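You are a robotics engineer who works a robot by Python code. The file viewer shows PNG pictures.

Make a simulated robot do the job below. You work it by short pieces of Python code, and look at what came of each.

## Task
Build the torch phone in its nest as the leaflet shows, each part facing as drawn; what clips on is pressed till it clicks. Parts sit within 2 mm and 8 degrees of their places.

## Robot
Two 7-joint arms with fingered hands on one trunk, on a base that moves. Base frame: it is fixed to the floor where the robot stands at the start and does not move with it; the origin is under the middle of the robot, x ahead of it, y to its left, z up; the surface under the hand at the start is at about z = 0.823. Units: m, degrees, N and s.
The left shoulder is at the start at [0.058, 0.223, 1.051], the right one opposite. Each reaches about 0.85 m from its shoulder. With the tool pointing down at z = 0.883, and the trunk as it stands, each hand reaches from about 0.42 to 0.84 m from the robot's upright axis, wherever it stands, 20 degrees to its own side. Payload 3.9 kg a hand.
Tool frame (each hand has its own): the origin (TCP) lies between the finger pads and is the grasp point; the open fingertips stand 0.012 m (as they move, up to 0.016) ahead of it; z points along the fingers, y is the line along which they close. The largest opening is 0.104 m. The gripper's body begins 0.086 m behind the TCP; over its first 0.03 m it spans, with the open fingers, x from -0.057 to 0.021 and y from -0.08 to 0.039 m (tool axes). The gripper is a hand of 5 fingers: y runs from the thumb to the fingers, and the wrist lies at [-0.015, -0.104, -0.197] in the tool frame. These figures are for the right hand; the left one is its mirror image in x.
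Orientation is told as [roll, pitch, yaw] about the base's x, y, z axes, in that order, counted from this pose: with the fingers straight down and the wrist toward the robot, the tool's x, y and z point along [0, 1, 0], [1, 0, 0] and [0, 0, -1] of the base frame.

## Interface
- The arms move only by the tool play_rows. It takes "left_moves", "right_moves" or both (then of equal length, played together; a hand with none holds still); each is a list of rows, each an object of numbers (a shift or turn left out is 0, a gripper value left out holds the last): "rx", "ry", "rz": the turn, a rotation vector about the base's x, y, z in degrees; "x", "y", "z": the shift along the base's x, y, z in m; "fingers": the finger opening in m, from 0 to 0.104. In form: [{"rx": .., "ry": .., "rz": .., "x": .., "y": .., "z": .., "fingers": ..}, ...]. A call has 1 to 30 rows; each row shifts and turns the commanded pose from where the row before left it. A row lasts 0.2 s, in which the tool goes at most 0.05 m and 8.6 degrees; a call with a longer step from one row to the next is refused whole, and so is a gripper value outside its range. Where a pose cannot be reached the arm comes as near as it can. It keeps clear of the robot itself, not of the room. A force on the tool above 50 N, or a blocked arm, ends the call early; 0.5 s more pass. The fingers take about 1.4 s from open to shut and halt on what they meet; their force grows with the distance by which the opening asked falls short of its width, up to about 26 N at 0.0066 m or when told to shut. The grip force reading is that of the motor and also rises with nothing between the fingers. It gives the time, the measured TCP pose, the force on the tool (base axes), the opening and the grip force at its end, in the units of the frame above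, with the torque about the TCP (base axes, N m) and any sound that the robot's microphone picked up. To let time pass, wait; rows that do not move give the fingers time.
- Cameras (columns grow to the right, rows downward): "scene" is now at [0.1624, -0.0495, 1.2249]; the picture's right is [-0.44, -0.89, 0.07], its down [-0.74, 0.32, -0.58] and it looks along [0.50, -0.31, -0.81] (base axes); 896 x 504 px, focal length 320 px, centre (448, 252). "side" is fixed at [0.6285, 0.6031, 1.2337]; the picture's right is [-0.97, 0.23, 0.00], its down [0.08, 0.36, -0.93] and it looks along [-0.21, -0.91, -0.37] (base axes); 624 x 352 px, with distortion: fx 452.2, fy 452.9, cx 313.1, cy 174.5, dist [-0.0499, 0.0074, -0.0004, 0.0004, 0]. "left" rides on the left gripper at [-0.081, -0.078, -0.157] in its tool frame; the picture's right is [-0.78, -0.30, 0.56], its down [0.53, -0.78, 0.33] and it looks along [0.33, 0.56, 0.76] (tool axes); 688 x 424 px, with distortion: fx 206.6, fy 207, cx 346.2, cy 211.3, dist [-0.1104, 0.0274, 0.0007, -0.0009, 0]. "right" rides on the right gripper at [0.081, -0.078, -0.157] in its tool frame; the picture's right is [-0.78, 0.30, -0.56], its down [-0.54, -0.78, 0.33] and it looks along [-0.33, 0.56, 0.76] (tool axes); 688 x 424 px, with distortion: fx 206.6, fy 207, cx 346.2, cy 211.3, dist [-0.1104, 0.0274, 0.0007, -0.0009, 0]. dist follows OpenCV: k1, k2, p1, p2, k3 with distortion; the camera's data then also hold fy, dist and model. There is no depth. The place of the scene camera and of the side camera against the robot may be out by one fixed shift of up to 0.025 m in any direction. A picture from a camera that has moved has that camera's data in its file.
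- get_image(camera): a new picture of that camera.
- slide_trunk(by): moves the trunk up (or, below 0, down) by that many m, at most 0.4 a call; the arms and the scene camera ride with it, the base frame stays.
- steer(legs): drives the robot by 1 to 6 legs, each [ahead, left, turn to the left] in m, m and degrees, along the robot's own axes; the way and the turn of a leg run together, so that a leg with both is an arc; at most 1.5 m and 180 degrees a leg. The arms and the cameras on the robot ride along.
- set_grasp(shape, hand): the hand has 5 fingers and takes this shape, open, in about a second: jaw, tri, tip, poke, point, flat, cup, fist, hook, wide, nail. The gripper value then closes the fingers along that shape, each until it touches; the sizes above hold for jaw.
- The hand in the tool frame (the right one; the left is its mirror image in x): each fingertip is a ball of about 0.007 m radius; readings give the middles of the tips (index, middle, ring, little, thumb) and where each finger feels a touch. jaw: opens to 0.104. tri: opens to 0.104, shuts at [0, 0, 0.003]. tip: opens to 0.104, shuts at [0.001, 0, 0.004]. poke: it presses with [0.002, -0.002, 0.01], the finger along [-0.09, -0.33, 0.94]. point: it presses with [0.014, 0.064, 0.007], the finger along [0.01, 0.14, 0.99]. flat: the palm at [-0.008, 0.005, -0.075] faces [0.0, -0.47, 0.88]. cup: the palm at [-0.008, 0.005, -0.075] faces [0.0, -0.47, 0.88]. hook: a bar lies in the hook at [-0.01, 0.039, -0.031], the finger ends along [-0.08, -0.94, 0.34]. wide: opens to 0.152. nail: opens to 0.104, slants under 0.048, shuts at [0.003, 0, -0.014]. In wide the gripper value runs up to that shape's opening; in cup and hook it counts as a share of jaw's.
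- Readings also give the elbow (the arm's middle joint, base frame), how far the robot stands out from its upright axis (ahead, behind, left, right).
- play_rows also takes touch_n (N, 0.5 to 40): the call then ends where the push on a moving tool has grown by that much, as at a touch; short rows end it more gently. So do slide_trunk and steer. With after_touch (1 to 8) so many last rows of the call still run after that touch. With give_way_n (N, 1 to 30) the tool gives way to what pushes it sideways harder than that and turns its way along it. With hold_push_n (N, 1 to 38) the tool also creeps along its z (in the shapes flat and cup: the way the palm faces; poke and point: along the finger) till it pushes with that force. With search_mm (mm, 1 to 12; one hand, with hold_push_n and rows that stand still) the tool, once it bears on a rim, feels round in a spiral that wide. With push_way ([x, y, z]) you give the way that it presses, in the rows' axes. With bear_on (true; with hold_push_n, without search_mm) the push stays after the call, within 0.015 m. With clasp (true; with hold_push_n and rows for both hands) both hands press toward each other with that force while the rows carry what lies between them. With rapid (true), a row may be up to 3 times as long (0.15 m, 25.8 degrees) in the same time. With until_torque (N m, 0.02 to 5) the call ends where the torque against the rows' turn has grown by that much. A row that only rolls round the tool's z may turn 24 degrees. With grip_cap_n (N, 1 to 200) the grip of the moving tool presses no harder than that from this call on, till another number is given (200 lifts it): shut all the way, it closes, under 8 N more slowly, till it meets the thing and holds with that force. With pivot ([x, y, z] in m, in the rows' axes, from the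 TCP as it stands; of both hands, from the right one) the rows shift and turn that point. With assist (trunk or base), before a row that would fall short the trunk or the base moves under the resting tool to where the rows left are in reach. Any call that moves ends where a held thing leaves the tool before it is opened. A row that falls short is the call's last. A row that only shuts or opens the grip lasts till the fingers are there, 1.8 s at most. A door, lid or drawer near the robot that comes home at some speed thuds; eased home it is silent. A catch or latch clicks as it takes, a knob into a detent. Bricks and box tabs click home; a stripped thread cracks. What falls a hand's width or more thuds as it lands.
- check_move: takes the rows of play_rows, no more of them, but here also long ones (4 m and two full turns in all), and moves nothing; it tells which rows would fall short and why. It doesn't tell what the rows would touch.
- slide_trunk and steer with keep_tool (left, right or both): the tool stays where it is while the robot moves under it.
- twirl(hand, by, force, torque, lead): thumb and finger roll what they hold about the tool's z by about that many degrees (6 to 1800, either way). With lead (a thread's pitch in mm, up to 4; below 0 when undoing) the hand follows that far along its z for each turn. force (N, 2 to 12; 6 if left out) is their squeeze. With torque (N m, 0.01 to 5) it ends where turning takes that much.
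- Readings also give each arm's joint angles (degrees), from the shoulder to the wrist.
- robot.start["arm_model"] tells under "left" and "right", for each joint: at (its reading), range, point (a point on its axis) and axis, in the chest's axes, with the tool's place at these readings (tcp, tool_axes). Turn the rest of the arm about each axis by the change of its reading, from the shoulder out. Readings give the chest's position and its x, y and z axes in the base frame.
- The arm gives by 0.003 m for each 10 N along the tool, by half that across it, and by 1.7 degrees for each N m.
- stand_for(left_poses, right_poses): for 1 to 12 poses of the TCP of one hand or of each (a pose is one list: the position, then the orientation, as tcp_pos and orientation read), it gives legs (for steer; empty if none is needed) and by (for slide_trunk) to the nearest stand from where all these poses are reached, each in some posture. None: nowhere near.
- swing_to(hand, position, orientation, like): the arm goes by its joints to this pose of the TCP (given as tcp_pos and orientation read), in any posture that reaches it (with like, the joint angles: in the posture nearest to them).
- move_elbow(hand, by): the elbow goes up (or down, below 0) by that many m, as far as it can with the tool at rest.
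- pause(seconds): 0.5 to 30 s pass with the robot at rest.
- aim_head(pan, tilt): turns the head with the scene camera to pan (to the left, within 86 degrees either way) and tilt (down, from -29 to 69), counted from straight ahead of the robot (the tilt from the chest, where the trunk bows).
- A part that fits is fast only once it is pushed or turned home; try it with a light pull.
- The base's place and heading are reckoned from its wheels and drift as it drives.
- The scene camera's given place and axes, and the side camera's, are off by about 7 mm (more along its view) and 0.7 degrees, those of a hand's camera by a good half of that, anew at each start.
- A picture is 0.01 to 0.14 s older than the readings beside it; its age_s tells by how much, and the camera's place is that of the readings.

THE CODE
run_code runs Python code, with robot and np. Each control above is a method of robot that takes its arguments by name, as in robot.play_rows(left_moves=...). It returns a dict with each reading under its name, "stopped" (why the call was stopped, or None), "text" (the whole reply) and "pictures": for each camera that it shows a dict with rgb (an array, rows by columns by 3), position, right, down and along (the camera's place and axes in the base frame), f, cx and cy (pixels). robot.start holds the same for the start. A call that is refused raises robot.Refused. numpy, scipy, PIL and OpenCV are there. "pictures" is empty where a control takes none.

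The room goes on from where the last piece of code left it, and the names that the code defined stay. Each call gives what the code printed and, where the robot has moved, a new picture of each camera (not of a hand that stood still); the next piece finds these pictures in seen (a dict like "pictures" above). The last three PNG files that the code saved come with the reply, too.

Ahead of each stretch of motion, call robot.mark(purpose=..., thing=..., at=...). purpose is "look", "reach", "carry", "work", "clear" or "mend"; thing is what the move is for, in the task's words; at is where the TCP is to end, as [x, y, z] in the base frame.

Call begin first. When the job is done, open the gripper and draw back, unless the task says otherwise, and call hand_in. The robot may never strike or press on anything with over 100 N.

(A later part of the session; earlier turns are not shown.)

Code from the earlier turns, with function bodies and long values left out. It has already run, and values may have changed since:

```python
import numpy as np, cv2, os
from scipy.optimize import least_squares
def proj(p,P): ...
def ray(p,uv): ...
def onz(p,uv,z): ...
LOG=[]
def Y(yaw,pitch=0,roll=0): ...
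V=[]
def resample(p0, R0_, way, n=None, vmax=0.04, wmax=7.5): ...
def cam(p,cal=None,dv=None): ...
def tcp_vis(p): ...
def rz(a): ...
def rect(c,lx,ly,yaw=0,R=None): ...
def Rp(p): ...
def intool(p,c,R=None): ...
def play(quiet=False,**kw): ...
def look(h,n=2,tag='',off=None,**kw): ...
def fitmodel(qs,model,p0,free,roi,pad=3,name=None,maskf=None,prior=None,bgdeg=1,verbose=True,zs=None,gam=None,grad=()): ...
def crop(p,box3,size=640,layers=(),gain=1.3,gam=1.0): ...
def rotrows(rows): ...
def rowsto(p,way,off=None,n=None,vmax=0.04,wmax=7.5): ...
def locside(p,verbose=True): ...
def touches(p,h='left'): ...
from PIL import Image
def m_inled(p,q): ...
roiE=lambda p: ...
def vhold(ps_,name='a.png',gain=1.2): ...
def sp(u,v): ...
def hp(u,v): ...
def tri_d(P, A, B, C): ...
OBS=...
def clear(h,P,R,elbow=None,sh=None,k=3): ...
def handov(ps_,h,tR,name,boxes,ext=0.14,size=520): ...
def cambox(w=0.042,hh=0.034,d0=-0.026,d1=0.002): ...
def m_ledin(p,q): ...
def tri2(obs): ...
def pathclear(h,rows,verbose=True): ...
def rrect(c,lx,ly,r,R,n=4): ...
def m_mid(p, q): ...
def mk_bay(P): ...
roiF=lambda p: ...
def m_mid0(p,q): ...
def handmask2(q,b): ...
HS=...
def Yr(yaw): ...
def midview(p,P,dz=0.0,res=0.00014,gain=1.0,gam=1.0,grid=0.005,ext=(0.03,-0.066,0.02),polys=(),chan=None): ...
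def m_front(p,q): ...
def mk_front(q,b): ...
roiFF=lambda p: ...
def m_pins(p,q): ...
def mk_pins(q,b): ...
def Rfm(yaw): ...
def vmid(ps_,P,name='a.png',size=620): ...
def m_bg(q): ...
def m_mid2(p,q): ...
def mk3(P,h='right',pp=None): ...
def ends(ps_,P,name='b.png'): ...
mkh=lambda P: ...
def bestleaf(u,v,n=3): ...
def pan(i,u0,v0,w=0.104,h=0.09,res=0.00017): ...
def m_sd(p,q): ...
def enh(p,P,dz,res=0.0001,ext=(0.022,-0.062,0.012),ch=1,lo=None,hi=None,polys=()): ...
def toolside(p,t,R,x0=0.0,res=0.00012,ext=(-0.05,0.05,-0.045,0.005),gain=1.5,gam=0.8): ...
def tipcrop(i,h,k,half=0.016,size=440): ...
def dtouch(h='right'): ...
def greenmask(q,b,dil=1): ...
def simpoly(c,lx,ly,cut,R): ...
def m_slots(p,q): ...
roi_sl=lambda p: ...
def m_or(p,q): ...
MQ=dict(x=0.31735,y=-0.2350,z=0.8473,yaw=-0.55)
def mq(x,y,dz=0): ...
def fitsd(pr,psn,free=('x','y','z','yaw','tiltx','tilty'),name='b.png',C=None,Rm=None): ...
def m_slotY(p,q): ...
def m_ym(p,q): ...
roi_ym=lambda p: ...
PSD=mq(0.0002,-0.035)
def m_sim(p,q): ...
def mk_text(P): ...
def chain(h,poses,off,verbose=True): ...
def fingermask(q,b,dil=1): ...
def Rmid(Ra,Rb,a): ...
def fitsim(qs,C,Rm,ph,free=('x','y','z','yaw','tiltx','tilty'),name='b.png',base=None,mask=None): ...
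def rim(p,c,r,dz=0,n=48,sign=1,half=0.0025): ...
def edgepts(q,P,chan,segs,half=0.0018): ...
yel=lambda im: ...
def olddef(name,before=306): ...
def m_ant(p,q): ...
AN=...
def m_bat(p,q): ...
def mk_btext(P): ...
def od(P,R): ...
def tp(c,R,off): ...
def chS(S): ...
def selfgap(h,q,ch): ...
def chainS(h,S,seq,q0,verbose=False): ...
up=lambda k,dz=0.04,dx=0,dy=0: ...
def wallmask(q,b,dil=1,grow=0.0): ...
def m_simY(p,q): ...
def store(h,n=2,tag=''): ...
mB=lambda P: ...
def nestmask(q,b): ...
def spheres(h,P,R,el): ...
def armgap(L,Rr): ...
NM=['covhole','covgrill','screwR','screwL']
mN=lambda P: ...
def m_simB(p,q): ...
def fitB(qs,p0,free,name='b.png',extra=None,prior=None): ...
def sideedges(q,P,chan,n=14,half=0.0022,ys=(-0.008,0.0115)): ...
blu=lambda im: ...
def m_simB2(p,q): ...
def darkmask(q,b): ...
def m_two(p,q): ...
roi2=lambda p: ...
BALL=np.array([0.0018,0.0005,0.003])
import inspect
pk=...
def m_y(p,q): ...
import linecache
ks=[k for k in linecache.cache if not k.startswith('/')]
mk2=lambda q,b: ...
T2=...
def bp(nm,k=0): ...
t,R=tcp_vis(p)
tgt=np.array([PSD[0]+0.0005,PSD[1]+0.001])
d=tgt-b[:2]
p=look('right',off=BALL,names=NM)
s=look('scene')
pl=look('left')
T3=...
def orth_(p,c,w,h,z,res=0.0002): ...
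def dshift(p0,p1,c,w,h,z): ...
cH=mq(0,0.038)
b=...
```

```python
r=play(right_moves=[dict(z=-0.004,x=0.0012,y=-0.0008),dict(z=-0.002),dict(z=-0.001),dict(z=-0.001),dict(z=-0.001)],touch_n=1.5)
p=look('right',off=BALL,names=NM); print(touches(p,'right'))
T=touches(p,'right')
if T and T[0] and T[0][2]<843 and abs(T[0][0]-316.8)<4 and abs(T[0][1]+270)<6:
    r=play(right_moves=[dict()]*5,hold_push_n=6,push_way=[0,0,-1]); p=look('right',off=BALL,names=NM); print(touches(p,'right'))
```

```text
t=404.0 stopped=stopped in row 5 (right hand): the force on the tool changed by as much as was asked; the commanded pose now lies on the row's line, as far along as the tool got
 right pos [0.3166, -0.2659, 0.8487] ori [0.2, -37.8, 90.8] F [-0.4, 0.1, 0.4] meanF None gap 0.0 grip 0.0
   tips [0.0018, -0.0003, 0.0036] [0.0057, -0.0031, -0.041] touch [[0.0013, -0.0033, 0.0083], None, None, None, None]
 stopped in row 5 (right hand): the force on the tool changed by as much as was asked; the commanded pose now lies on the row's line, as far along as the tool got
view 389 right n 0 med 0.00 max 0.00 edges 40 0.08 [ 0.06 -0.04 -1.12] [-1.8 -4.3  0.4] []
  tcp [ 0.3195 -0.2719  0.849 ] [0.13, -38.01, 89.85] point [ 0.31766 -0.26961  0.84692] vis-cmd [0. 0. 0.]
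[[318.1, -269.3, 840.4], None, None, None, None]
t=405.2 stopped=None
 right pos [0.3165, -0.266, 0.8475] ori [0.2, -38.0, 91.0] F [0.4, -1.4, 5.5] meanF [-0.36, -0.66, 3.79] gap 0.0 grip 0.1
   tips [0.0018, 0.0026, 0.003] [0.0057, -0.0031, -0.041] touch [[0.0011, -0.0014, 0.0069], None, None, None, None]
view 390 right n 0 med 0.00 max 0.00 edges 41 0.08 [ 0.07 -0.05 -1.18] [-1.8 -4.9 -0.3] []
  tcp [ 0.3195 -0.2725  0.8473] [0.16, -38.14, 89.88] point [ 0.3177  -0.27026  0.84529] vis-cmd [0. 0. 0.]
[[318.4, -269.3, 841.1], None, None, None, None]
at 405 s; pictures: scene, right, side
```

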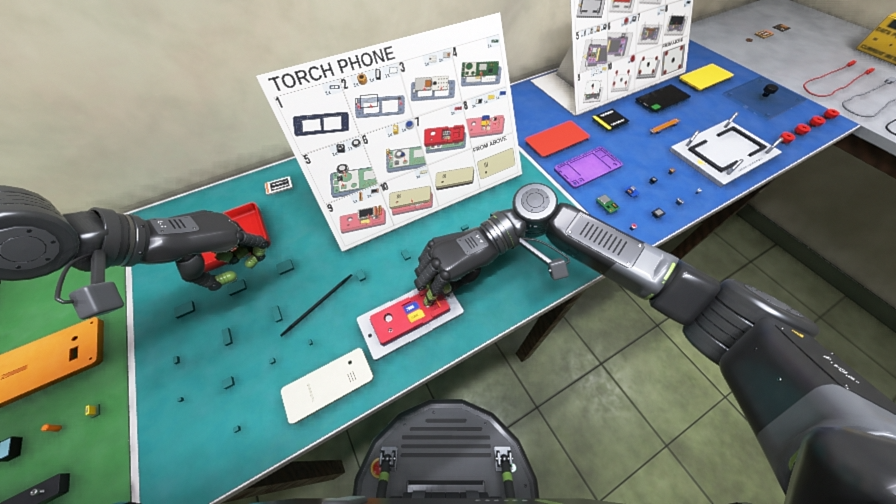

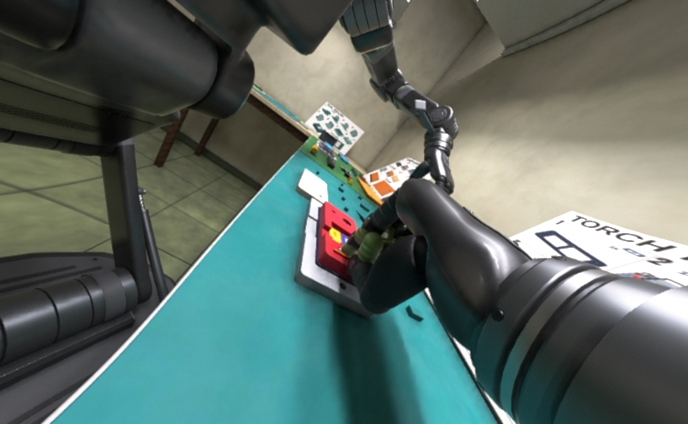

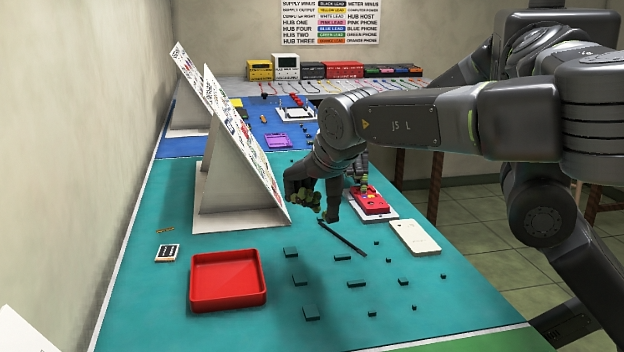

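```python
robot.mark(purpose='clear',thing='SD card',at=[0.41,-0.36,0.885])
p=V[-1]; t,R=tcp_vis(p)
rows=[dict(z=0.012,x=0,y=0,rx=0,ry=0,rz=0)]+rotrows(resample(t+[0,0,0.012],R,[(t+[0.01,-0.01,0.035],Y(90,-30)),(np.array([0.41,-0.36,0.885]),Y(90))]))
print(len(rows)); print(pathclear('right',rows,False)); print(robot.check_move(right_moves=rows)['text'][:400])
r=play(right_moves=rows)
pr=look('right',off=BALL,names=NM); s=look('scene'); pl=look('left')
T3=fitmodel([cam(pr),cam(pl),cam(s)],m_two,dict(T3,tiltxb=0,tiltyb=0,yawb=0),['bx','by','bz','yawb','tiltxb','tiltyb','yx','yy','yz','yawy','tiltxy','tiltyy'],roi2,pad=2,bgdeg=2,grad=('b','y'),maskf=mk2,name='a.png',prior=dict(tiltxb=(0,2),tiltyb=(0,3),tiltxy=(0,2),tiltyy=(0,3)))
Image.fromarray(np.vstack([midview(v,MQ,dz=-0.0057,polys=pk,grid=0,gain=1.1,ext=(0.028,-0.066,0.016)) for v in (pr,pl,s)])).save('b.png')
```

```text
7
[16, 39, 49, 55, 61, 66, 72]
every row is in reach
right fingertips at the last pose, as now bent (base frame): [[0.407, -0.35, 0.88], [0.418, -0.355, 0.93], [0.434, -0.358, 0.938], [0.447, -0.36, 0.945], [0.403, -0.355, 0.924]]
t=407.7 stopped=None
 right pos [0.4076, -0.3515, 0.8824] ori [0.3, 0.2, 90.9] F [-0.5, 0.1, 0.2] meanF None gap 0.0 grip 0.1
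   tips [0.0036, -0.0004, 0.0035] [0.0057, -0.0031, -0.041] touch None
view 391 right n 2 med 0.06 max 0.06 edges 80 0.07 [-0.15  0.03 -1.28] [-1.6 -5.2 -0.5] ['screwR', 'covhole']
  tcp [ 0.4094 -0.3592  0.8822] [0.32, 0.3, 89.86] point [ 0.40756 -0.35875  0.87924] vis-cmd [-2.4 -1.1 -2.8]
view 392 scene n 26 med 0.09 max 0.46 edges 80 0.10 [-0.08 -0.01 -1.31] [ 9.   2.5 -0.4] ['screwL', 'screwR', 'covhole', 'covgrill', 'spudL', 'spudR']
view 393 left n 23 med 0.09 max 1.04 edges 75 0.11 [-0.09  0.04 -1.18] [ 8.  -6.7 -0.2] ['screwL', 'covhole', 'covgrill', 'spudL', 'spudR']
  tcp [ 0.4765 -0.0374  0.9047] [0.01, -0.1, -73.48] point [ 0.47364 -0.03827  0.9117 ] vis-cmd [ 5.3  0.1 -0.3]
bx=325.03(0.04) by=-241.34(0.07) bz=841.87(0.07) yawb=-0.90(0.43) tiltxb=0.62(0.56) tiltyb=-1.59(1.18) yx=308.48(0.04) yy=-241.44(0.08) yz=841.49(0.09) yawy=-0.32(0.38) tiltxy=0.11(0.51) tiltyy=0.31(0.95) rms 7.7
at 408 s; pictures: scene, right, side, a.png, b.png
```

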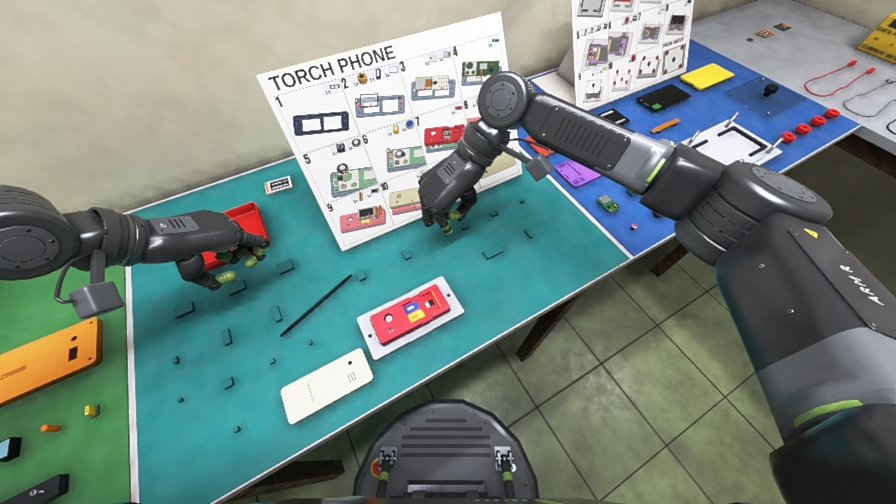

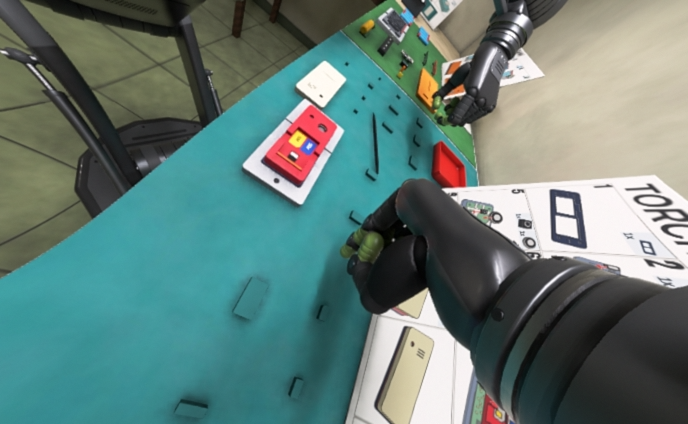

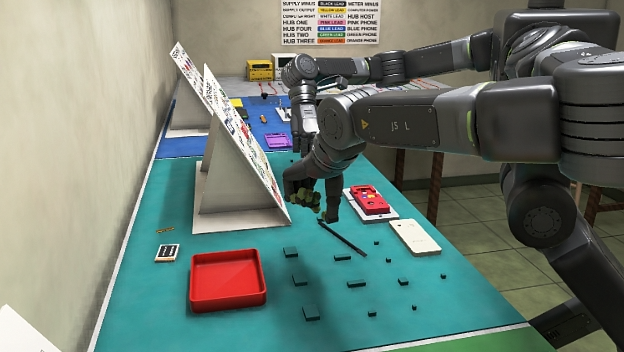

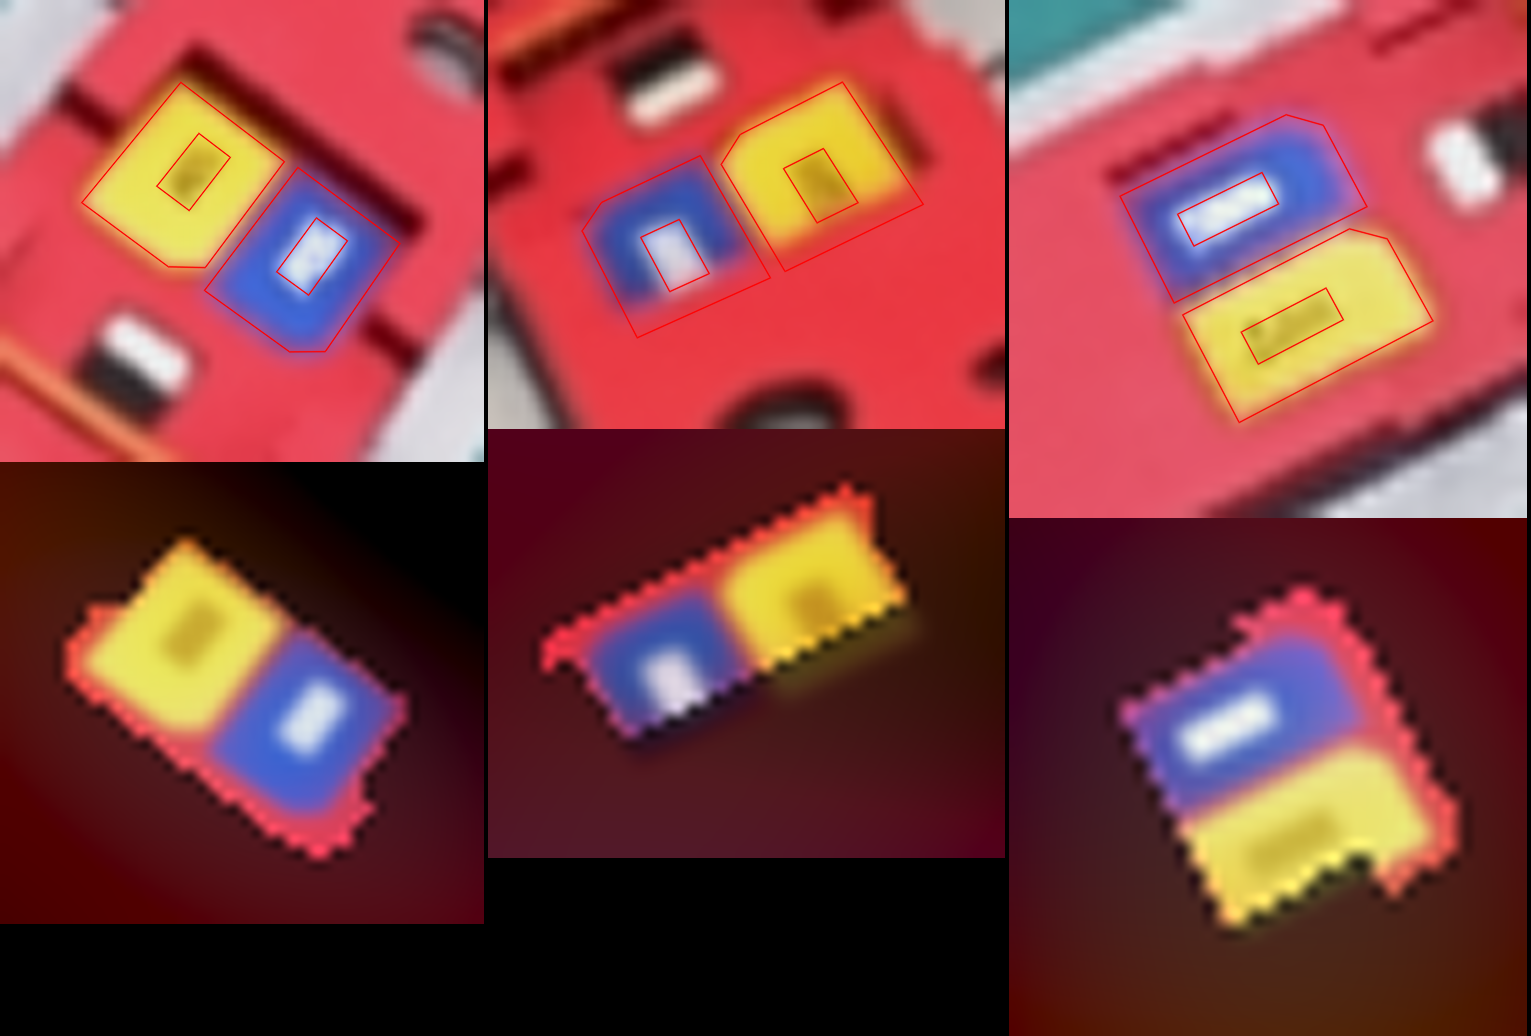

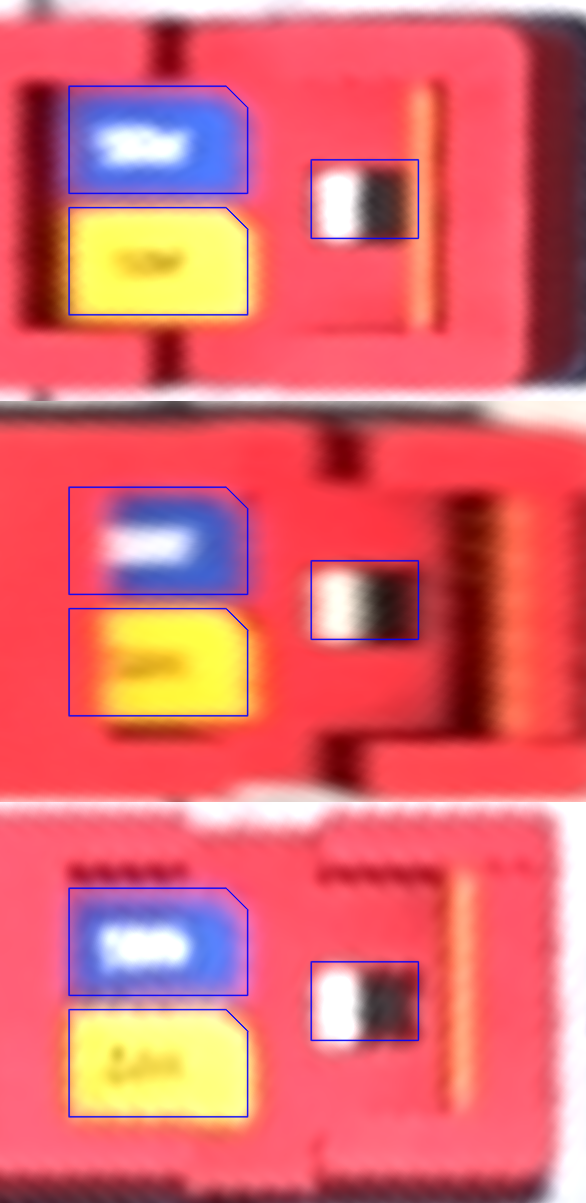

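```python
pr=look('right',n=6,off=BALL,names=NM); s=look('scene',n=6); pl=look('left',n=6)
def m_two2(p,q):
    L=[]
    for k,lab in(('b','b'),('y','y')):
        P={kk:p[k+kk] for kk in('x','y','z')}; P.update(tiltx=p['tiltx'+k],tilty=p['tilty'+k],yaw=p['yaw'+k])
        c=np.array([P['x'],P['y'],P['z']]); R=Rp(P)
        L+=[(lab,simpoly(c,p['lx'+k],p['ly'+k],0.0033,R),None),('t'+k,rect(c+R@[p['tx'+k],p['ty'+k],0],p['tw'+k],p['tl'+k],R=R),None)]
    c=np.array([p['sx'],p['sy'],p['sz']]); R=rz(p['yaws'])
    L+=[('k',rect(c,p['slx'],0.015,R=R),None),('w',rect(c+R@[0,p['swy'],0],p['swx'],p['swl'],R=R),None)]
    return L
U0=dict(T3,txb=0,tyb=0.002,twb=0.004,tlb=0.012,txy=0,tyy=0.002,twy=0.004,tly=0.011,lxb=0.015,lxy=0.015,lyb=0.025,lyy=0.025,sx=0.3167,sy=-0.2700,sz=0.8416,yaws=-0.6,slx=0.011,swy=0.004,swx=0.010,swl=0.006,tiltxb=0,tiltyb=0)
roi3=lambda p:np.array([mq(a,b,-0.0057) for a,b in((0.016,0.007),(-0.017,0.007),(-0.017,-0.02),(-0.007,-0.028),(-0.007,-0.043),(0.006,-0.043),(0.006,-0.028),(0.016,-0.02))])
fr=['bx','by','bz','yawb','yx','yy','yz','yawy','txb','tyb','twb','tlb','txy','tyy','tly','sx','sy','sz','swy','swl','swx','lxb','lxy','lyb','lyy','blur']
mk3_=lambda q,b:wallmask(q,b,0)
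U1=fitmodel([cam(pr),cam(pl),cam(s)],m_two2,U0,fr,roi3,pad=2,bgdeg=2,maskf=mk3_,name='a.png')
U2=fitmodel([cam(pr),cam(pl),cam(s)],m_two2,U1,['bx','by','bz','yawb','tiltxb','tiltyb','yx','yy','yz','yawy','tiltxy','tiltyy','txb','tyb','lxb','lyb'],roi3,pad=2,bgdeg=2,maskf=mk3_)
```

```text
view 394 right n 2 med 0.06 max 0.07 edges 80 0.08 [-0.14  0.03 -1.28] [-1.6 -5.1 -0.5] ['screwR', 'covhole']
  tcp [ 0.4094 -0.3592  0.8822] [0.32, 0.3, 89.86] point [ 0.40756 -0.35871  0.87918] vis-cmd [-2.4 -1.1 -2.8]
view 395 scene n 26 med 0.09 max 0.47 edges 80 0.10 [-0.08 -0.01 -1.31] [ 9.   2.5 -0.4] ['screwL', 'screwR', 'covhole', 'covgrill', 'spudL', 'spudR']
view 396 left n 23 med 0.10 max 1.07 edges 75 0.11 [-0.09  0.04 -1.18] [ 8.  -6.7 -0.2] ['screwL', 'covhole', 'covgrill', 'spudL', 'spudR']
  tcp [ 0.4765 -0.0374  0.9047] [0.01, -0.1, -73.48] point [ 0.47364 -0.03827  0.9117 ] vis-cmd [ 5.3  0.1 -0.3]
bx=324.94(0.05) by=-241.57(0.10) bz=841.74(0.07) yawb=-0.96(0.46) yx=308.53(0.05) yy=-241.41(0.08) yz=841.47(0.08) yawy=-0.55(0.42) txb=0.06(0.08) tyb=2.29(0.15) twb=4.34(0.18) tlb=11.28(0.24) txy=-0.27(0.12) tyy=2.46(0.28) tly=11.21(0.64) sx=316.30(0.05) sy=-269.97(0.13) sz=841.56(0.05) swy=3.76(0.12) swl=5.25(0.16) swx=9.76(0.12) lxb=14.44(0.12) lxy=15.46(0.11) lyb=24.44(0.21) lyy=25.33(0.16) blur=1.19(0.03) rms 8.9
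bx=324.94(0.05) by=-241.61(0.11) bz=841.78(0.08) yawb=-0.96(0.48) tiltxb=0.45(0.54) tiltyb=0.19(1.10) yx=308.52(0.04) yy=-241.39(0.08) yz=841.45(0.08) yawy=-0.48(0.40) tiltxy=-0.19(0.43) tiltyy=-0.78(0.89) txb=0.06(0.08) tyb=2.32(0.15) lxb=14.43(0.12) lyb=24.34(0.24) rms 8.9
at 408 s; pictures: a.png
```

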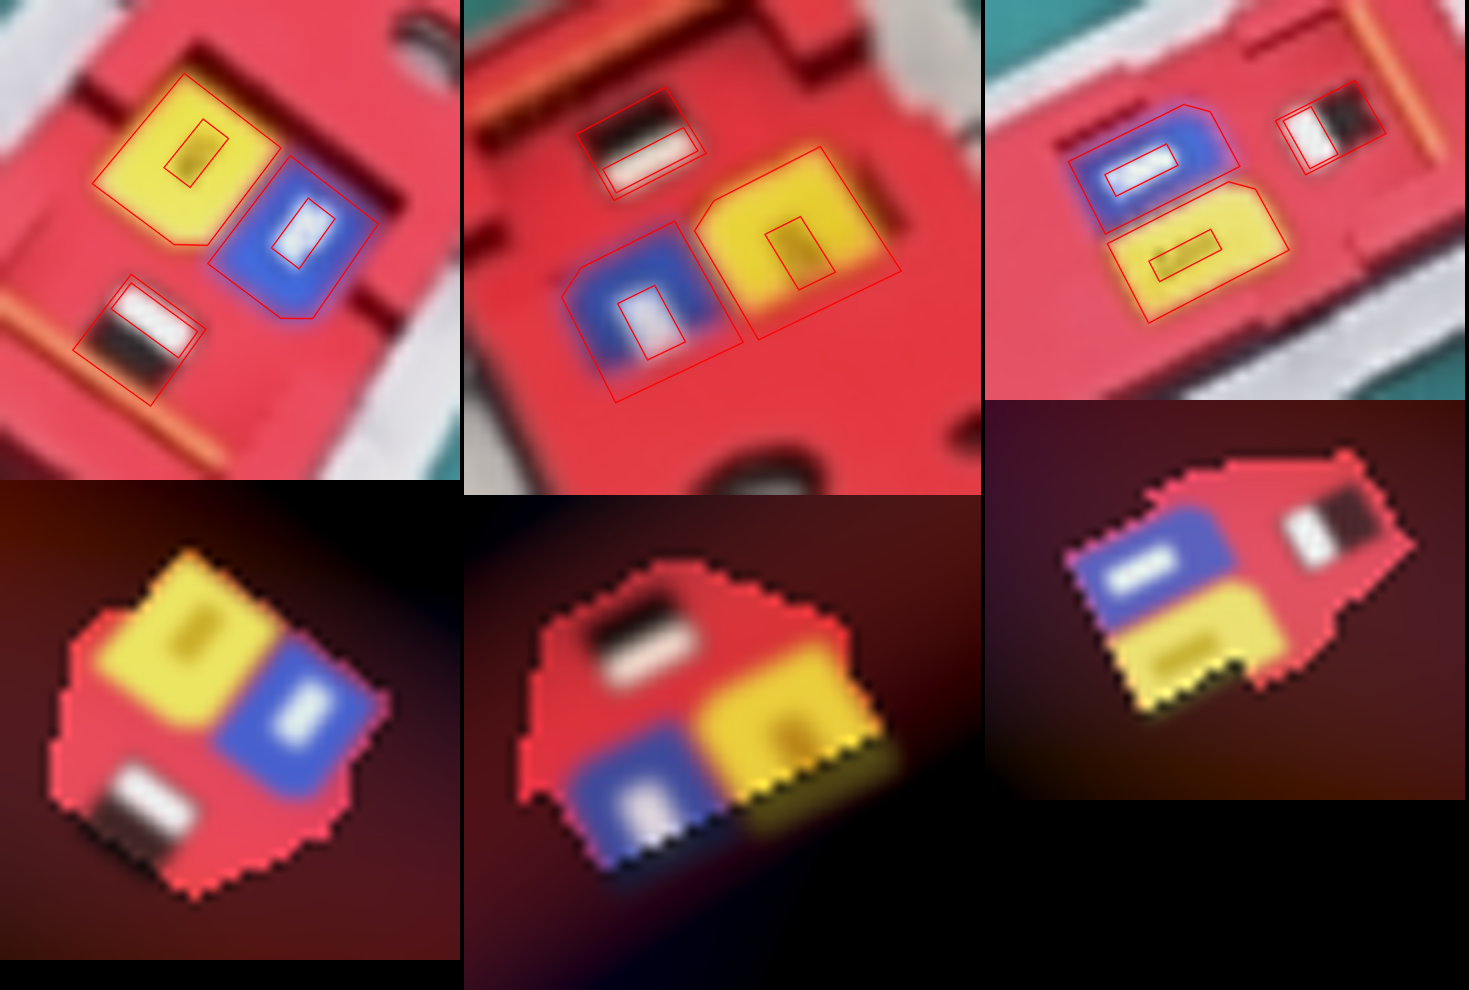

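```python
print(HS); print({k:np.round(np.array(v),3).tolist() for k,v in OBS.items()})
RA=Y(-73.3); cA=np.array([AN['x'],AN['y'],0.817]); tA=cA-RA@np.array([-0.003,0,0]); print(tA)
t,R=tcp_vis(pl)
rows=rotrows(resample(t,R,[(np.array([0.68,-0.055,0.895]),RA),(np.array([0.735,-0.11,0.875]),RA),(np.array([tA[0],tA[1],0.838]),RA)]))
_=pathclear('left',rows); print(robot.check_move(left_moves=rows)['text'][:300])
```

```text
[('thumb', [0, -0.04, 0.002], 0.009), ('thumbIP', [0, -0.042, -0.02], 0.01), ('thumbmid', [0, -0.042, -0.055], 0.016), ('thumbbase', [0, -0.055, -0.09], 0.025), ('palm', [-0.016, -0.02, -0.1], 0.038), ('palm2', [-0.016, -0.055, -0.13], 0.033), ('flange', [-0.015, -0.08, -0.16], 0.035), ('wrist', [-0.015, -0.104, -0.197], 0.05), ('cam', [0.087, -0.086, -0.168], 0.022), ('bracket', [0.04, -0.088, -0.172], 0.018), ('index', [0.003, 0.04, 0.003], 0.008), ('PIP', [0.008, 0.052, -0.04], 0.012), ('knuckles', [-0.018, 0.03, -0.08], 0.035), ('little', [-0.043, 0.02, -0.062], 0.012)]
{'leaflet': [[[0.651, -0.18, 1.095], [0.646, -0.603, 1.092], [0.491, -0.605, 0.826]], [[0.651, -0.18, 1.095], [0.491, -0.605, 0.826], [0.497, -0.18, 0.826]]], 'supp2': [[[0.677, -0.52, 0.826], [0.495, -0.52, 0.826], [0.622, -0.52, 1.05]]], 'supp1': [[[0.68, -0.265, 0.826], [0.497, -0.265, 0.826], [0.625, -0.265, 1.05]]], 'nb': [[[0.598, -0.857, 0.826], [0.778, -0.857, 1.085], [0.598, -1.3, 0.826]], [[0.778, -1.3, 1.085], [0.778, -0.857, 1.085], [0.598, -1.3, 0.826]]]}
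[ 0.74219354 -0.20951531  0.817     ]
0 [ 0.514 -0.04   0.905] [ 54  88 -60 121  93 -46 -14] 0 [0.33 0.33 1.14] [(84, 'leaflet', 'PIP'), (91, 'table', 'thumbIP')]
1 [ 0.553 -0.043  0.903] [ 55  83 -59 113  95 -50 -19] 0 [0.35 0.31 1.13] [(73, 'leaflet', 'PIP'), (89, 'table', 'thumbIP')]
2 [ 0.592 -0.046  0.901] [ 57  78 -58 104  97 -54 -25] 0 [0.37 0.3  1.11] [(75, 'leaflet', 'PIP'), (87, 'table', 'thumbIP')]
3 [ 0.631 -0.05   0.899] [ 59  72 -58  94  98 -57 -30] 0 [0.39 0.27 1.1 ] [(85, 'table', 'thumbIP'), (89, 'leaflet', 'knuckles')]
4 [ 0.67  -0.053  0.897] [ 62  66 -58  83  98 -61 -36] 0 [0.41 0.25 1.09] [(81, 'wall', 'knuckles'), (84, 'table', 'thumbIP')]
5 [ 0.699 -0.075  0.889] [ 65  59 -58  73  97 -63 -39] 0 [0.43 0.21 1.08] [(52, 'wall', 'knuckles'), (76, 'table', 'thumbIP')]
6 [ 0.726 -0.101  0.879] [ 68  52 -59  63  95 -63 -42] 0 [0.45 0.17 1.07] [(25, 'wall', 'knuckles'), (66, 'table', 'thumbIP')]
7 [ 0.736 -0.135  0.867] [ 70  46 -60  56  94 -62 -43] 0 [0.46 0.14 1.07] [(15, 'wall', 'knuckles'), (53, 'table', 'thumbIP')]
8 [ 0.738 -0.172  0.853] [ 71  40 -62  51  92 -60 -43] 0 [0.46 0.11 1.06] [(13, 'wall', 'knuckles'), (40, 'table', 'thumbIP')]
9 [ 0.741 -0.208  0.84 ] [ 72  33 -62  44  91 -59 -44] 0 [0.46 0.07 1.06] [(10, 'wall', 'knuckles'), (18, 'leaflet', 'cam')]
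every row is in reach
left fingertips at the last pose, as now bent (base frame): [[0.74, -0.21, 0.852], [0.745, -0.188, 0.885], [0.76, -0.18, 0.894], [0.77, -0.176, 0.9], [0.73, -0.18, 0.853]]
at 408 s; pictures: scene, side
```

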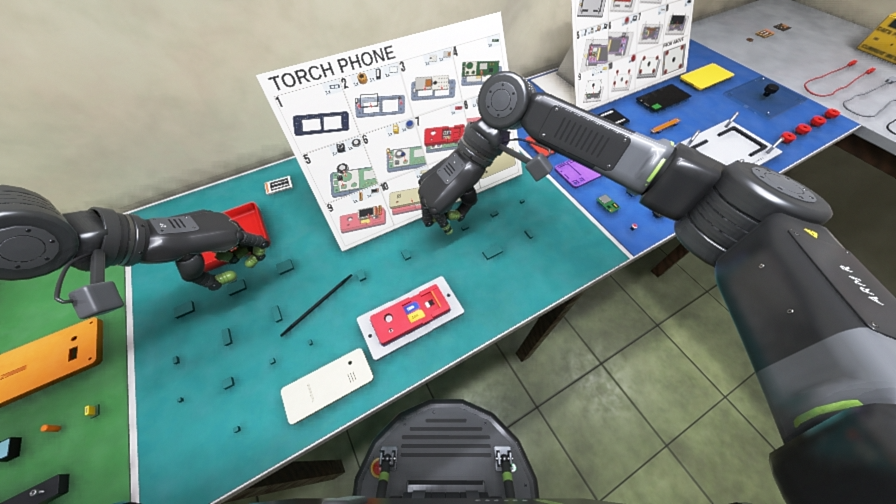

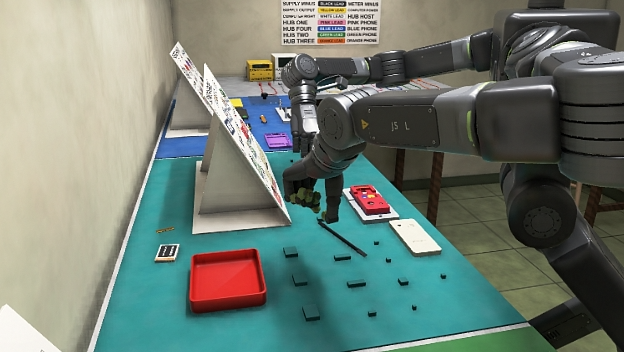

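```python
robot.mark(purpose='reach',thing='antenna',at=[float(tA[0]),float(tA[1]),0.817])
rows=rotrows(resample(t,R,[(np.array([0.675,-0.06,0.895]),RA),(np.array([0.725,-0.115,0.872]),RA),(np.array([0.733,-0.165,0.850]),RA)]))
print(pathclear('left',rows,False))
r=play(left_moves=rows)
pl=look('left',n=4); sd=store('side',4)
A1=fitmodel([cam(pl)],m_ant,AN,['x','y','yaw'],lambda p:rect([p['x'],p['y'],0.825],0.036,0.012,yaw=p['yaw']),pad=3,bgdeg=2,name='a.png',maskf=greenmask)
```

```text
[84, 71, 71, 82, 84, 63, 39, 25, 19]
t=409.9 stopped=None
 left pos [0.728, -0.1497, 0.85] ori [-0.2, 0.0, -72.4] F [-0.9, -0.2, -0.4] meanF None gap 0.0157 grip 0.2
   tips [-0.0029, 0.0152, -0.0137] [-0.0029, -0.0161, -0.0154] touch None
view 397 left n 0 med 0.00 max 0.00 edges 0 0.00 [ 0.    0.   -1.17] [  5.1 -11.4   0. ] []
  tcp [ 0.7331 -0.1636  0.8512] [-0.17, -0.04, -73.51] point [ 0.73022 -0.16443  0.85822] vis-cmd [ 2.8 -3.7  0.9]
x=742.06(0.12) y=-209.69(0.07) yaw=17.21(0.46) rms 4.1
at 410 s; pictures: scene, left, side, a.png
```

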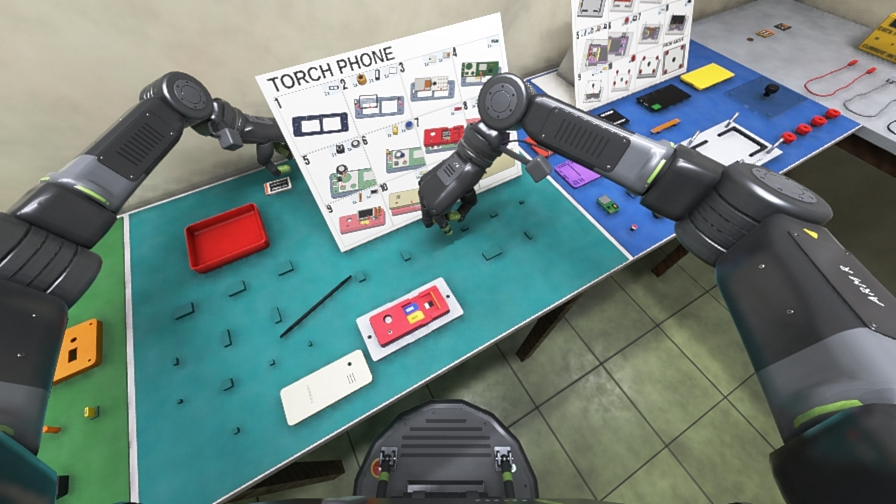

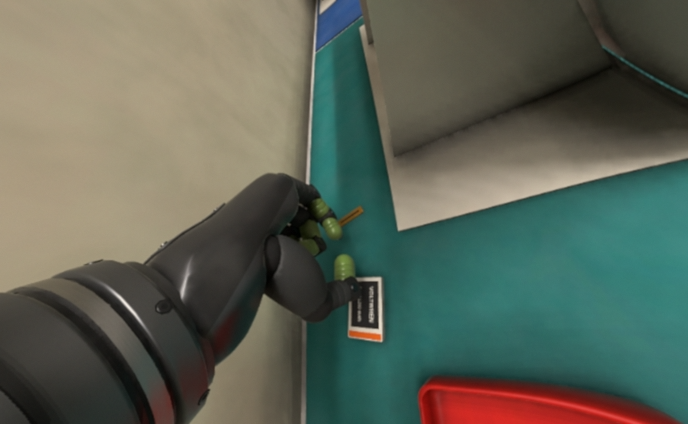

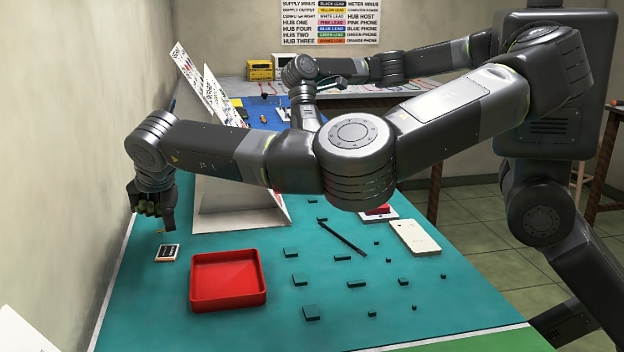

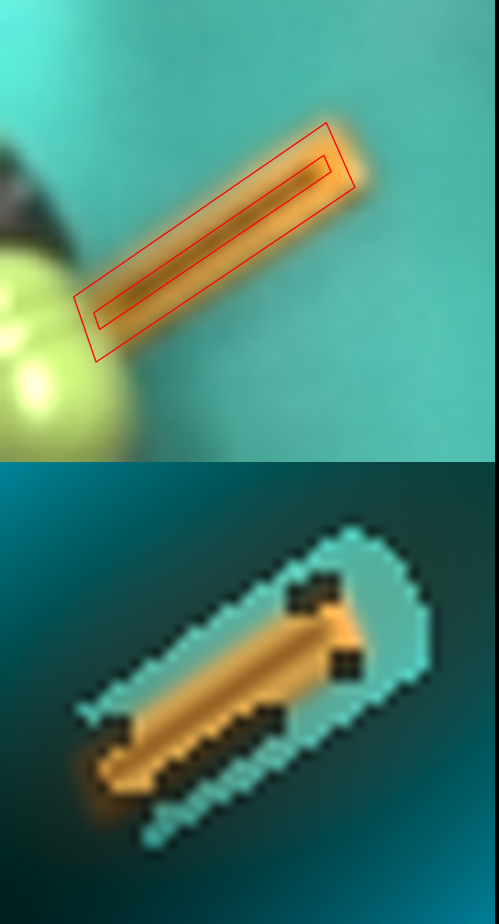

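```python
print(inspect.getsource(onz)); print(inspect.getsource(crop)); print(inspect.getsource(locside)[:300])
locside(sd)
q=cam(sd)
im=sd['rgbf'][120:270,105:215]; Image.fromarray(cv2.resize(np.clip(im*1.3,0,255).astype(np.uint8),None,fx=7,fy=7,interpolation=cv2.INTER_CUBIC)).save('a.png')
im=pl['rgbf'][140:360,250:420]; Image.fromarray(cv2.resize(np.clip(im*1.5,0,255).astype(np.uint8),None,fx=5,fy=5,interpolation=cv2.INTER_CUBIC)).save('b.png')
```

```text
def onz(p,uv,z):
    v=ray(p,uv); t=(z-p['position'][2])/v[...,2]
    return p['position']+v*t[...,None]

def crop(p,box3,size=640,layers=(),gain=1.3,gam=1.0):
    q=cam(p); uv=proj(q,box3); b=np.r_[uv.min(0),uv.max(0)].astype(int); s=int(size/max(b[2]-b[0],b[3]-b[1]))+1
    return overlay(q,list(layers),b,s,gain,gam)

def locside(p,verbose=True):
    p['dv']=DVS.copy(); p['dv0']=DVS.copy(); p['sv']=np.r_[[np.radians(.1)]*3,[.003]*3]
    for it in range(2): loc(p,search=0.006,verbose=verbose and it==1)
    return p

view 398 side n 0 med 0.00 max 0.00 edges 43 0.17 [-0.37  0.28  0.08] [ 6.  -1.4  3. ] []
at 410 s; pictures: a.png, b.png
```

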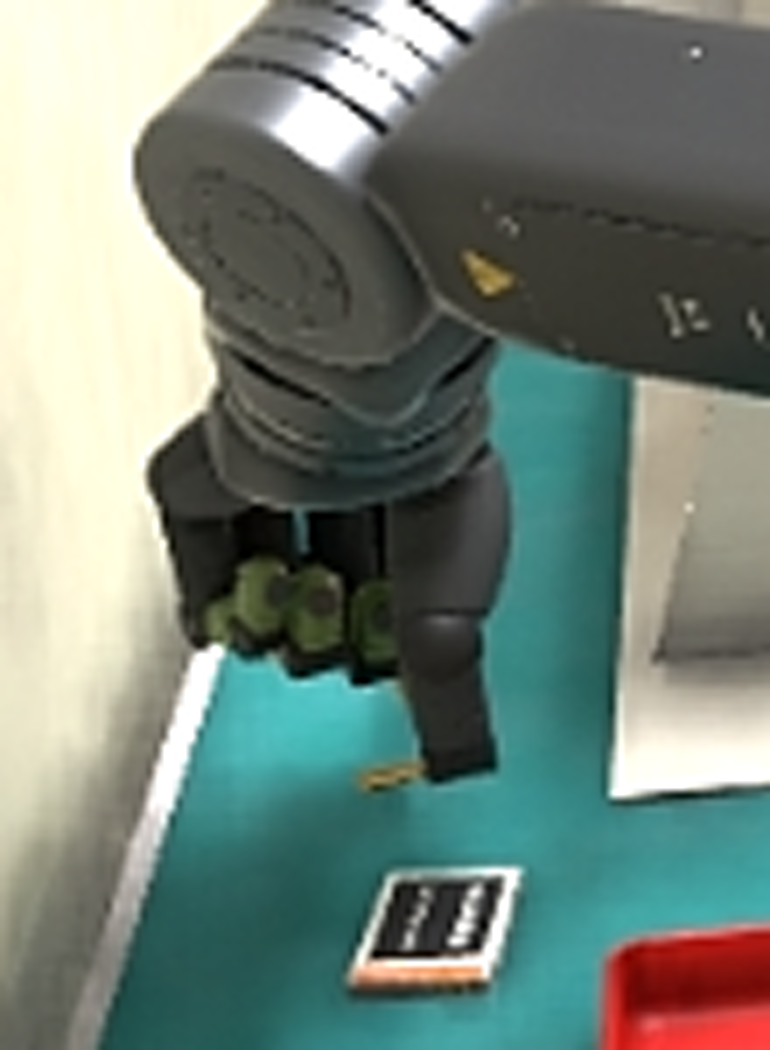

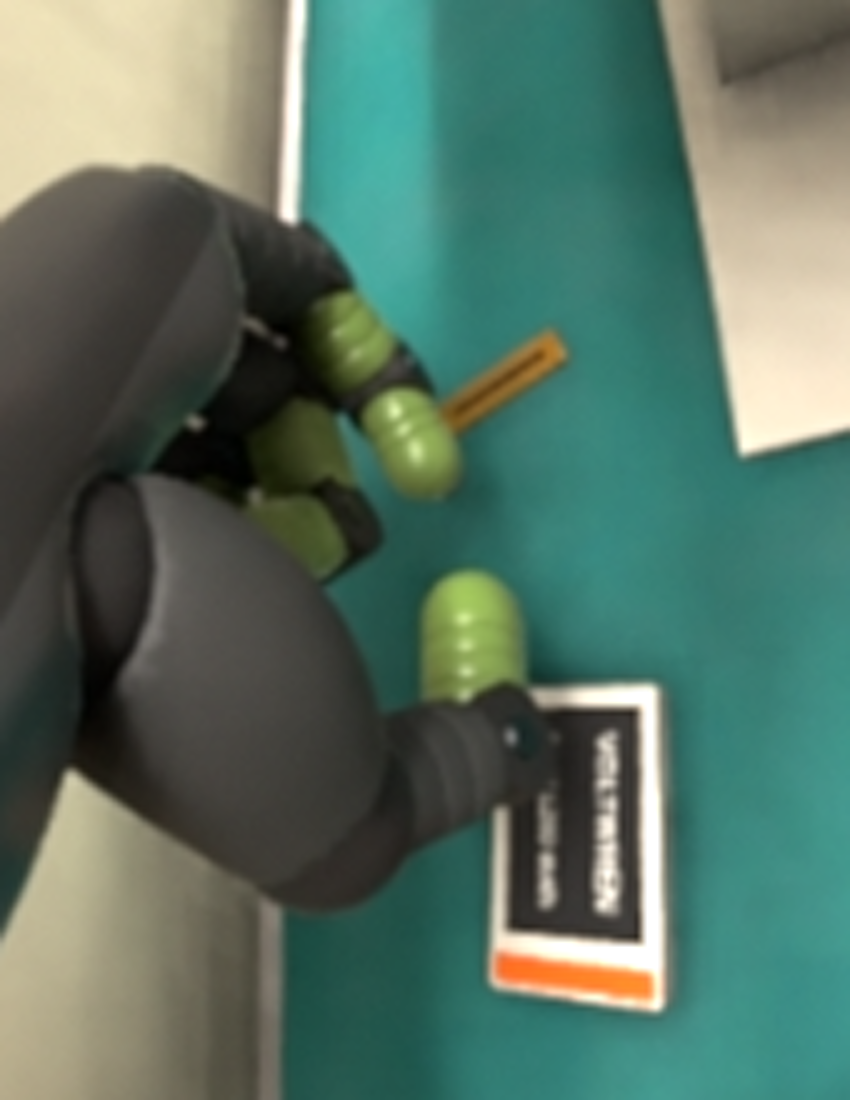

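```python
q=cam(sd); ql=cam(pl)
def spx(u,v): return np.array([105+(u+0.5)/7-0.5,120+(v+0.5)/7-0.5])
def lpx(u,v): return np.array([250+(u+0.5)/5-0.5,140+(v+0.5)/5-0.5])
for nm,uv,ys in(('knuckle',spx(147,475),(-0.14,-0.16,-0.18)),('little',spx(181,640),(-0.17,-0.19)),('wrist',spx(135,165),(-0.05,-0.07))):
    v=ray(q,uv)
    print(nm,[np.round(q['position']+v*((y-q['position'][1])/v[1]),4).tolist() for y in ys])
print('wall foot side',np.round(onz(q,np.array([spx(195,652),spx(140,830),spx(70,1040)]),0.8236),4))
print('mat edge side',np.round(onz(q,np.array([spx(222,652),spx(165,830),spx(100,1040)]),0.8236),4))
print('wall foot left',np.round(onz(ql,np.array([lpx(287,20),lpx(280,200),lpx(260,950),lpx(258,1080)]),0.8236),4))
print('mat edge left',np.round(onz(ql,np.array([lpx(307,20),lpx(299,200),lpx(280,950),lpx(281,1080)]),0.8236),4))
print('ant side',np.round(onz(q,np.array([spx(360,783)]),0.8245),4))
```

```text
knuckle [[0.7818, -0.14, 0.9472], [0.7858, -0.16, 0.9394], [0.7897, -0.18, 0.9316]]
little [[0.7859, -0.17, 0.8902], [0.7898, -0.19, 0.8812]]
wrist [[0.757, -0.05, 1.0494], [0.7607, -0.07, 1.0437]]
wall foot side [[ 0.8097 -0.3087  0.8236]
 [ 0.8093 -0.1974  0.8236]
 [ 0.8103 -0.0934  0.8236]]
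mat edge side [[ 0.8017 -0.3069  0.8236]
 [ 0.8027 -0.196   0.8236]
 [ 0.8033 -0.0919  0.8236]]
wall foot left [[ 0.8137 -0.3638  0.8236]
 [ 0.8133 -0.292   0.8236]
 [ 0.8135 -0.0966  0.8236]
 [ 0.8137 -0.0712  0.8236]]
mat edge left [[ 0.8047 -0.3584  0.8236]
 [ 0.8056 -0.2886  0.8236]
 [ 0.8075 -0.0966  0.8236]
 [ 0.807  -0.0716  0.8236]]
ant side [[ 0.7535 -0.2107  0.8245]]
at 410 s; pictures: none, as the robot has not moved
```

```python
RA=Y(A1['yaw']-90)
cA=np.array([A1['x'],A1['y'],0.8335])
rows=rowsto(pl,[(cA+[-0.002,0.012,0.010],RA),(cA,RA)],vmax=0.02)
print(len(rows),pathclear('left',rows,False))
r=play(left_moves=rows,touch_n=3)
pl0=pl; pl=look('left',n=4)
roiA=lambda p:rect([p['x'],p['y'],0.825],0.036,0.012,yaw=p['yaw'])
A2=fitmodel([cam(pl)],m_ant,A1,['x','y','yaw'],roiA,pad=3,bgdeg=2,name='a.png',maskf=fingermask); print(intool(pl,[A2['x'],A2['y'],A2['z']]))
```

```text
3 [14, 9, 7]
t=412.5 stopped=None
 left pos [0.7406, -0.1952, 0.8257] ori [0.1, 0.2, -71.4] F [0.3, 0.7, 0.1] meanF None gap 0.0157 grip 0.0
   tips [-0.0029, 0.0152, -0.0137] [-0.0029, -0.0161, -0.0154] touch None
view 399 left n 0 med 0.00 max 0.00 edges 0 0.00 [ 0.    0.   -1.17] [  4.1 -11.7   0. ] []
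  tcp [ 0.7448 -0.2103  0.824 ] [0.07, 0.3, -72.6] point [ 0.7419  -0.21124  0.83101] vis-cmd [ 1.7 -5.5 -1.6]
x=740.57(0.13) y=-210.69(0.11) yaw=17.10(0.54) rms 5.9
[-4.11 -0.89 -2.25]
at 412 s; pictures: scene, left, side, a.png
```

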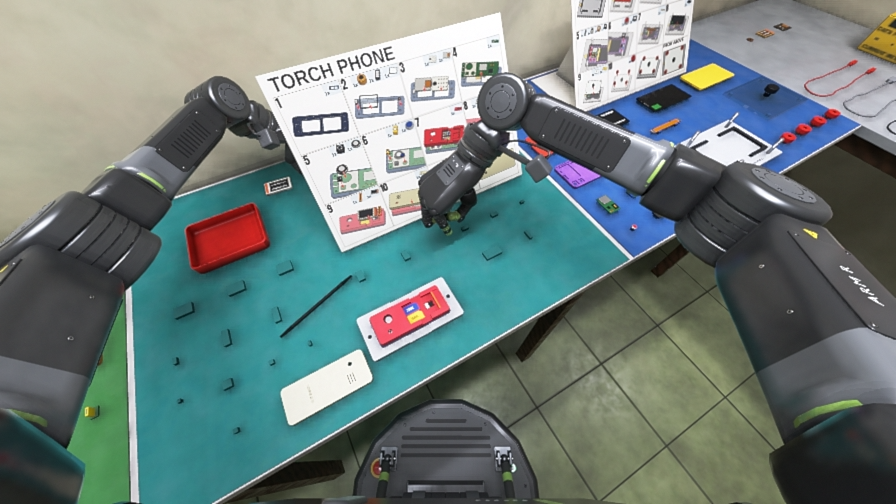

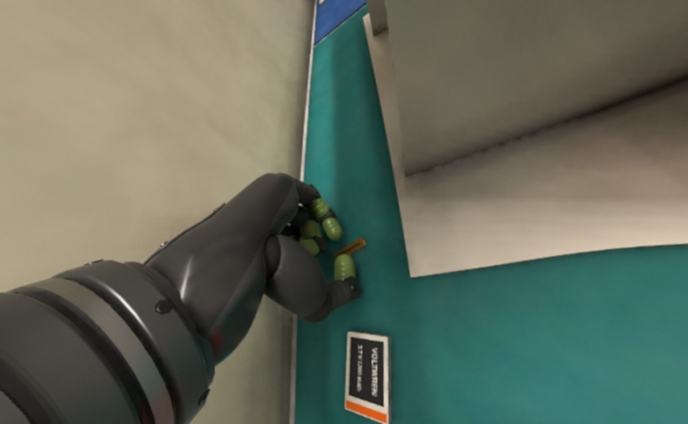

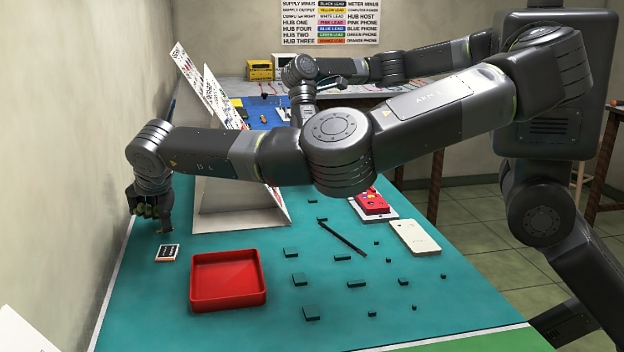

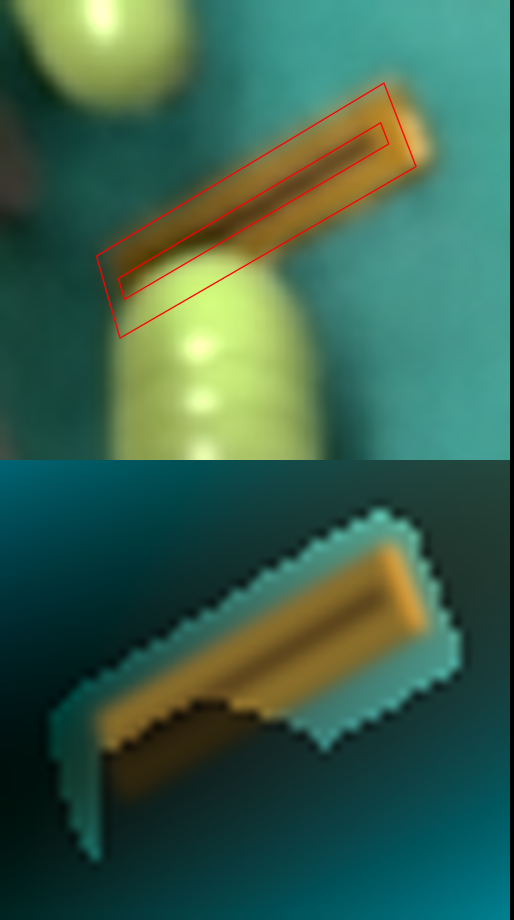

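```python
r=play(left_moves=[dict(z=-0.004,x=-0.0006,y=0.0003),dict(z=-0.002),dict(z=-0.0015),dict(z=-0.0015),dict(z=-0.0015),dict(z=-0.001)],touch_n=2)
pl=look('left',n=2); print(touches(pl)); dtouch('left')
A3=fitmodel([cam(pl)],m_ant,A2,['x','y','yaw'],roiA,pad=3,bgdeg=2,name='a.png',maskf=fingermask); print(intool(pl,[A3['x'],A3['y'],A3['z']]))
```

```text
t=414.3 stopped=stopped in row 6 (left hand): the force on the tool changed by as much as was asked; the commanded pose now lies on the row's line, as far along as the tool got
 left pos [0.7398, -0.1964, 0.8158] ori [0.0, 0.2, -71.4] F [0.3, 1.8, 0.7] meanF None gap 0.0155 grip 0.0
   tips [-0.0029, 0.0152, -0.0137] [-0.0029, -0.0161, -0.0154] touch [[-0.0069, 0.0112, -0.0059], None, None, None, None]
 stopped in row 6 (left hand): the force on the tool changed by as much as was asked; the commanded pose now lies on the row's line, as far along as the tool got
view 400 left n 0 med 0.00 max 0.00 edges 0 0.00 [ 0.    0.   -1.17] [  4.1 -11.7   0. ] []
  tcp [ 0.7456 -0.2104  0.8167] [-0.04, 0.3, -72.56] point [ 0.74273 -0.21138  0.82374] vis-cmd [0. 0. 0.]
[[742.4, -223.2, 822.6], None, None, None, None]
   d [-4.  -4.   7.8] None
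x=741.52(0.11) y=-210.84(0.09) yaw=16.97(0.44) rms 6.3
[-4.   -0.89 -9.51]
at 414 s; pictures: scene, left, side, a.png
```

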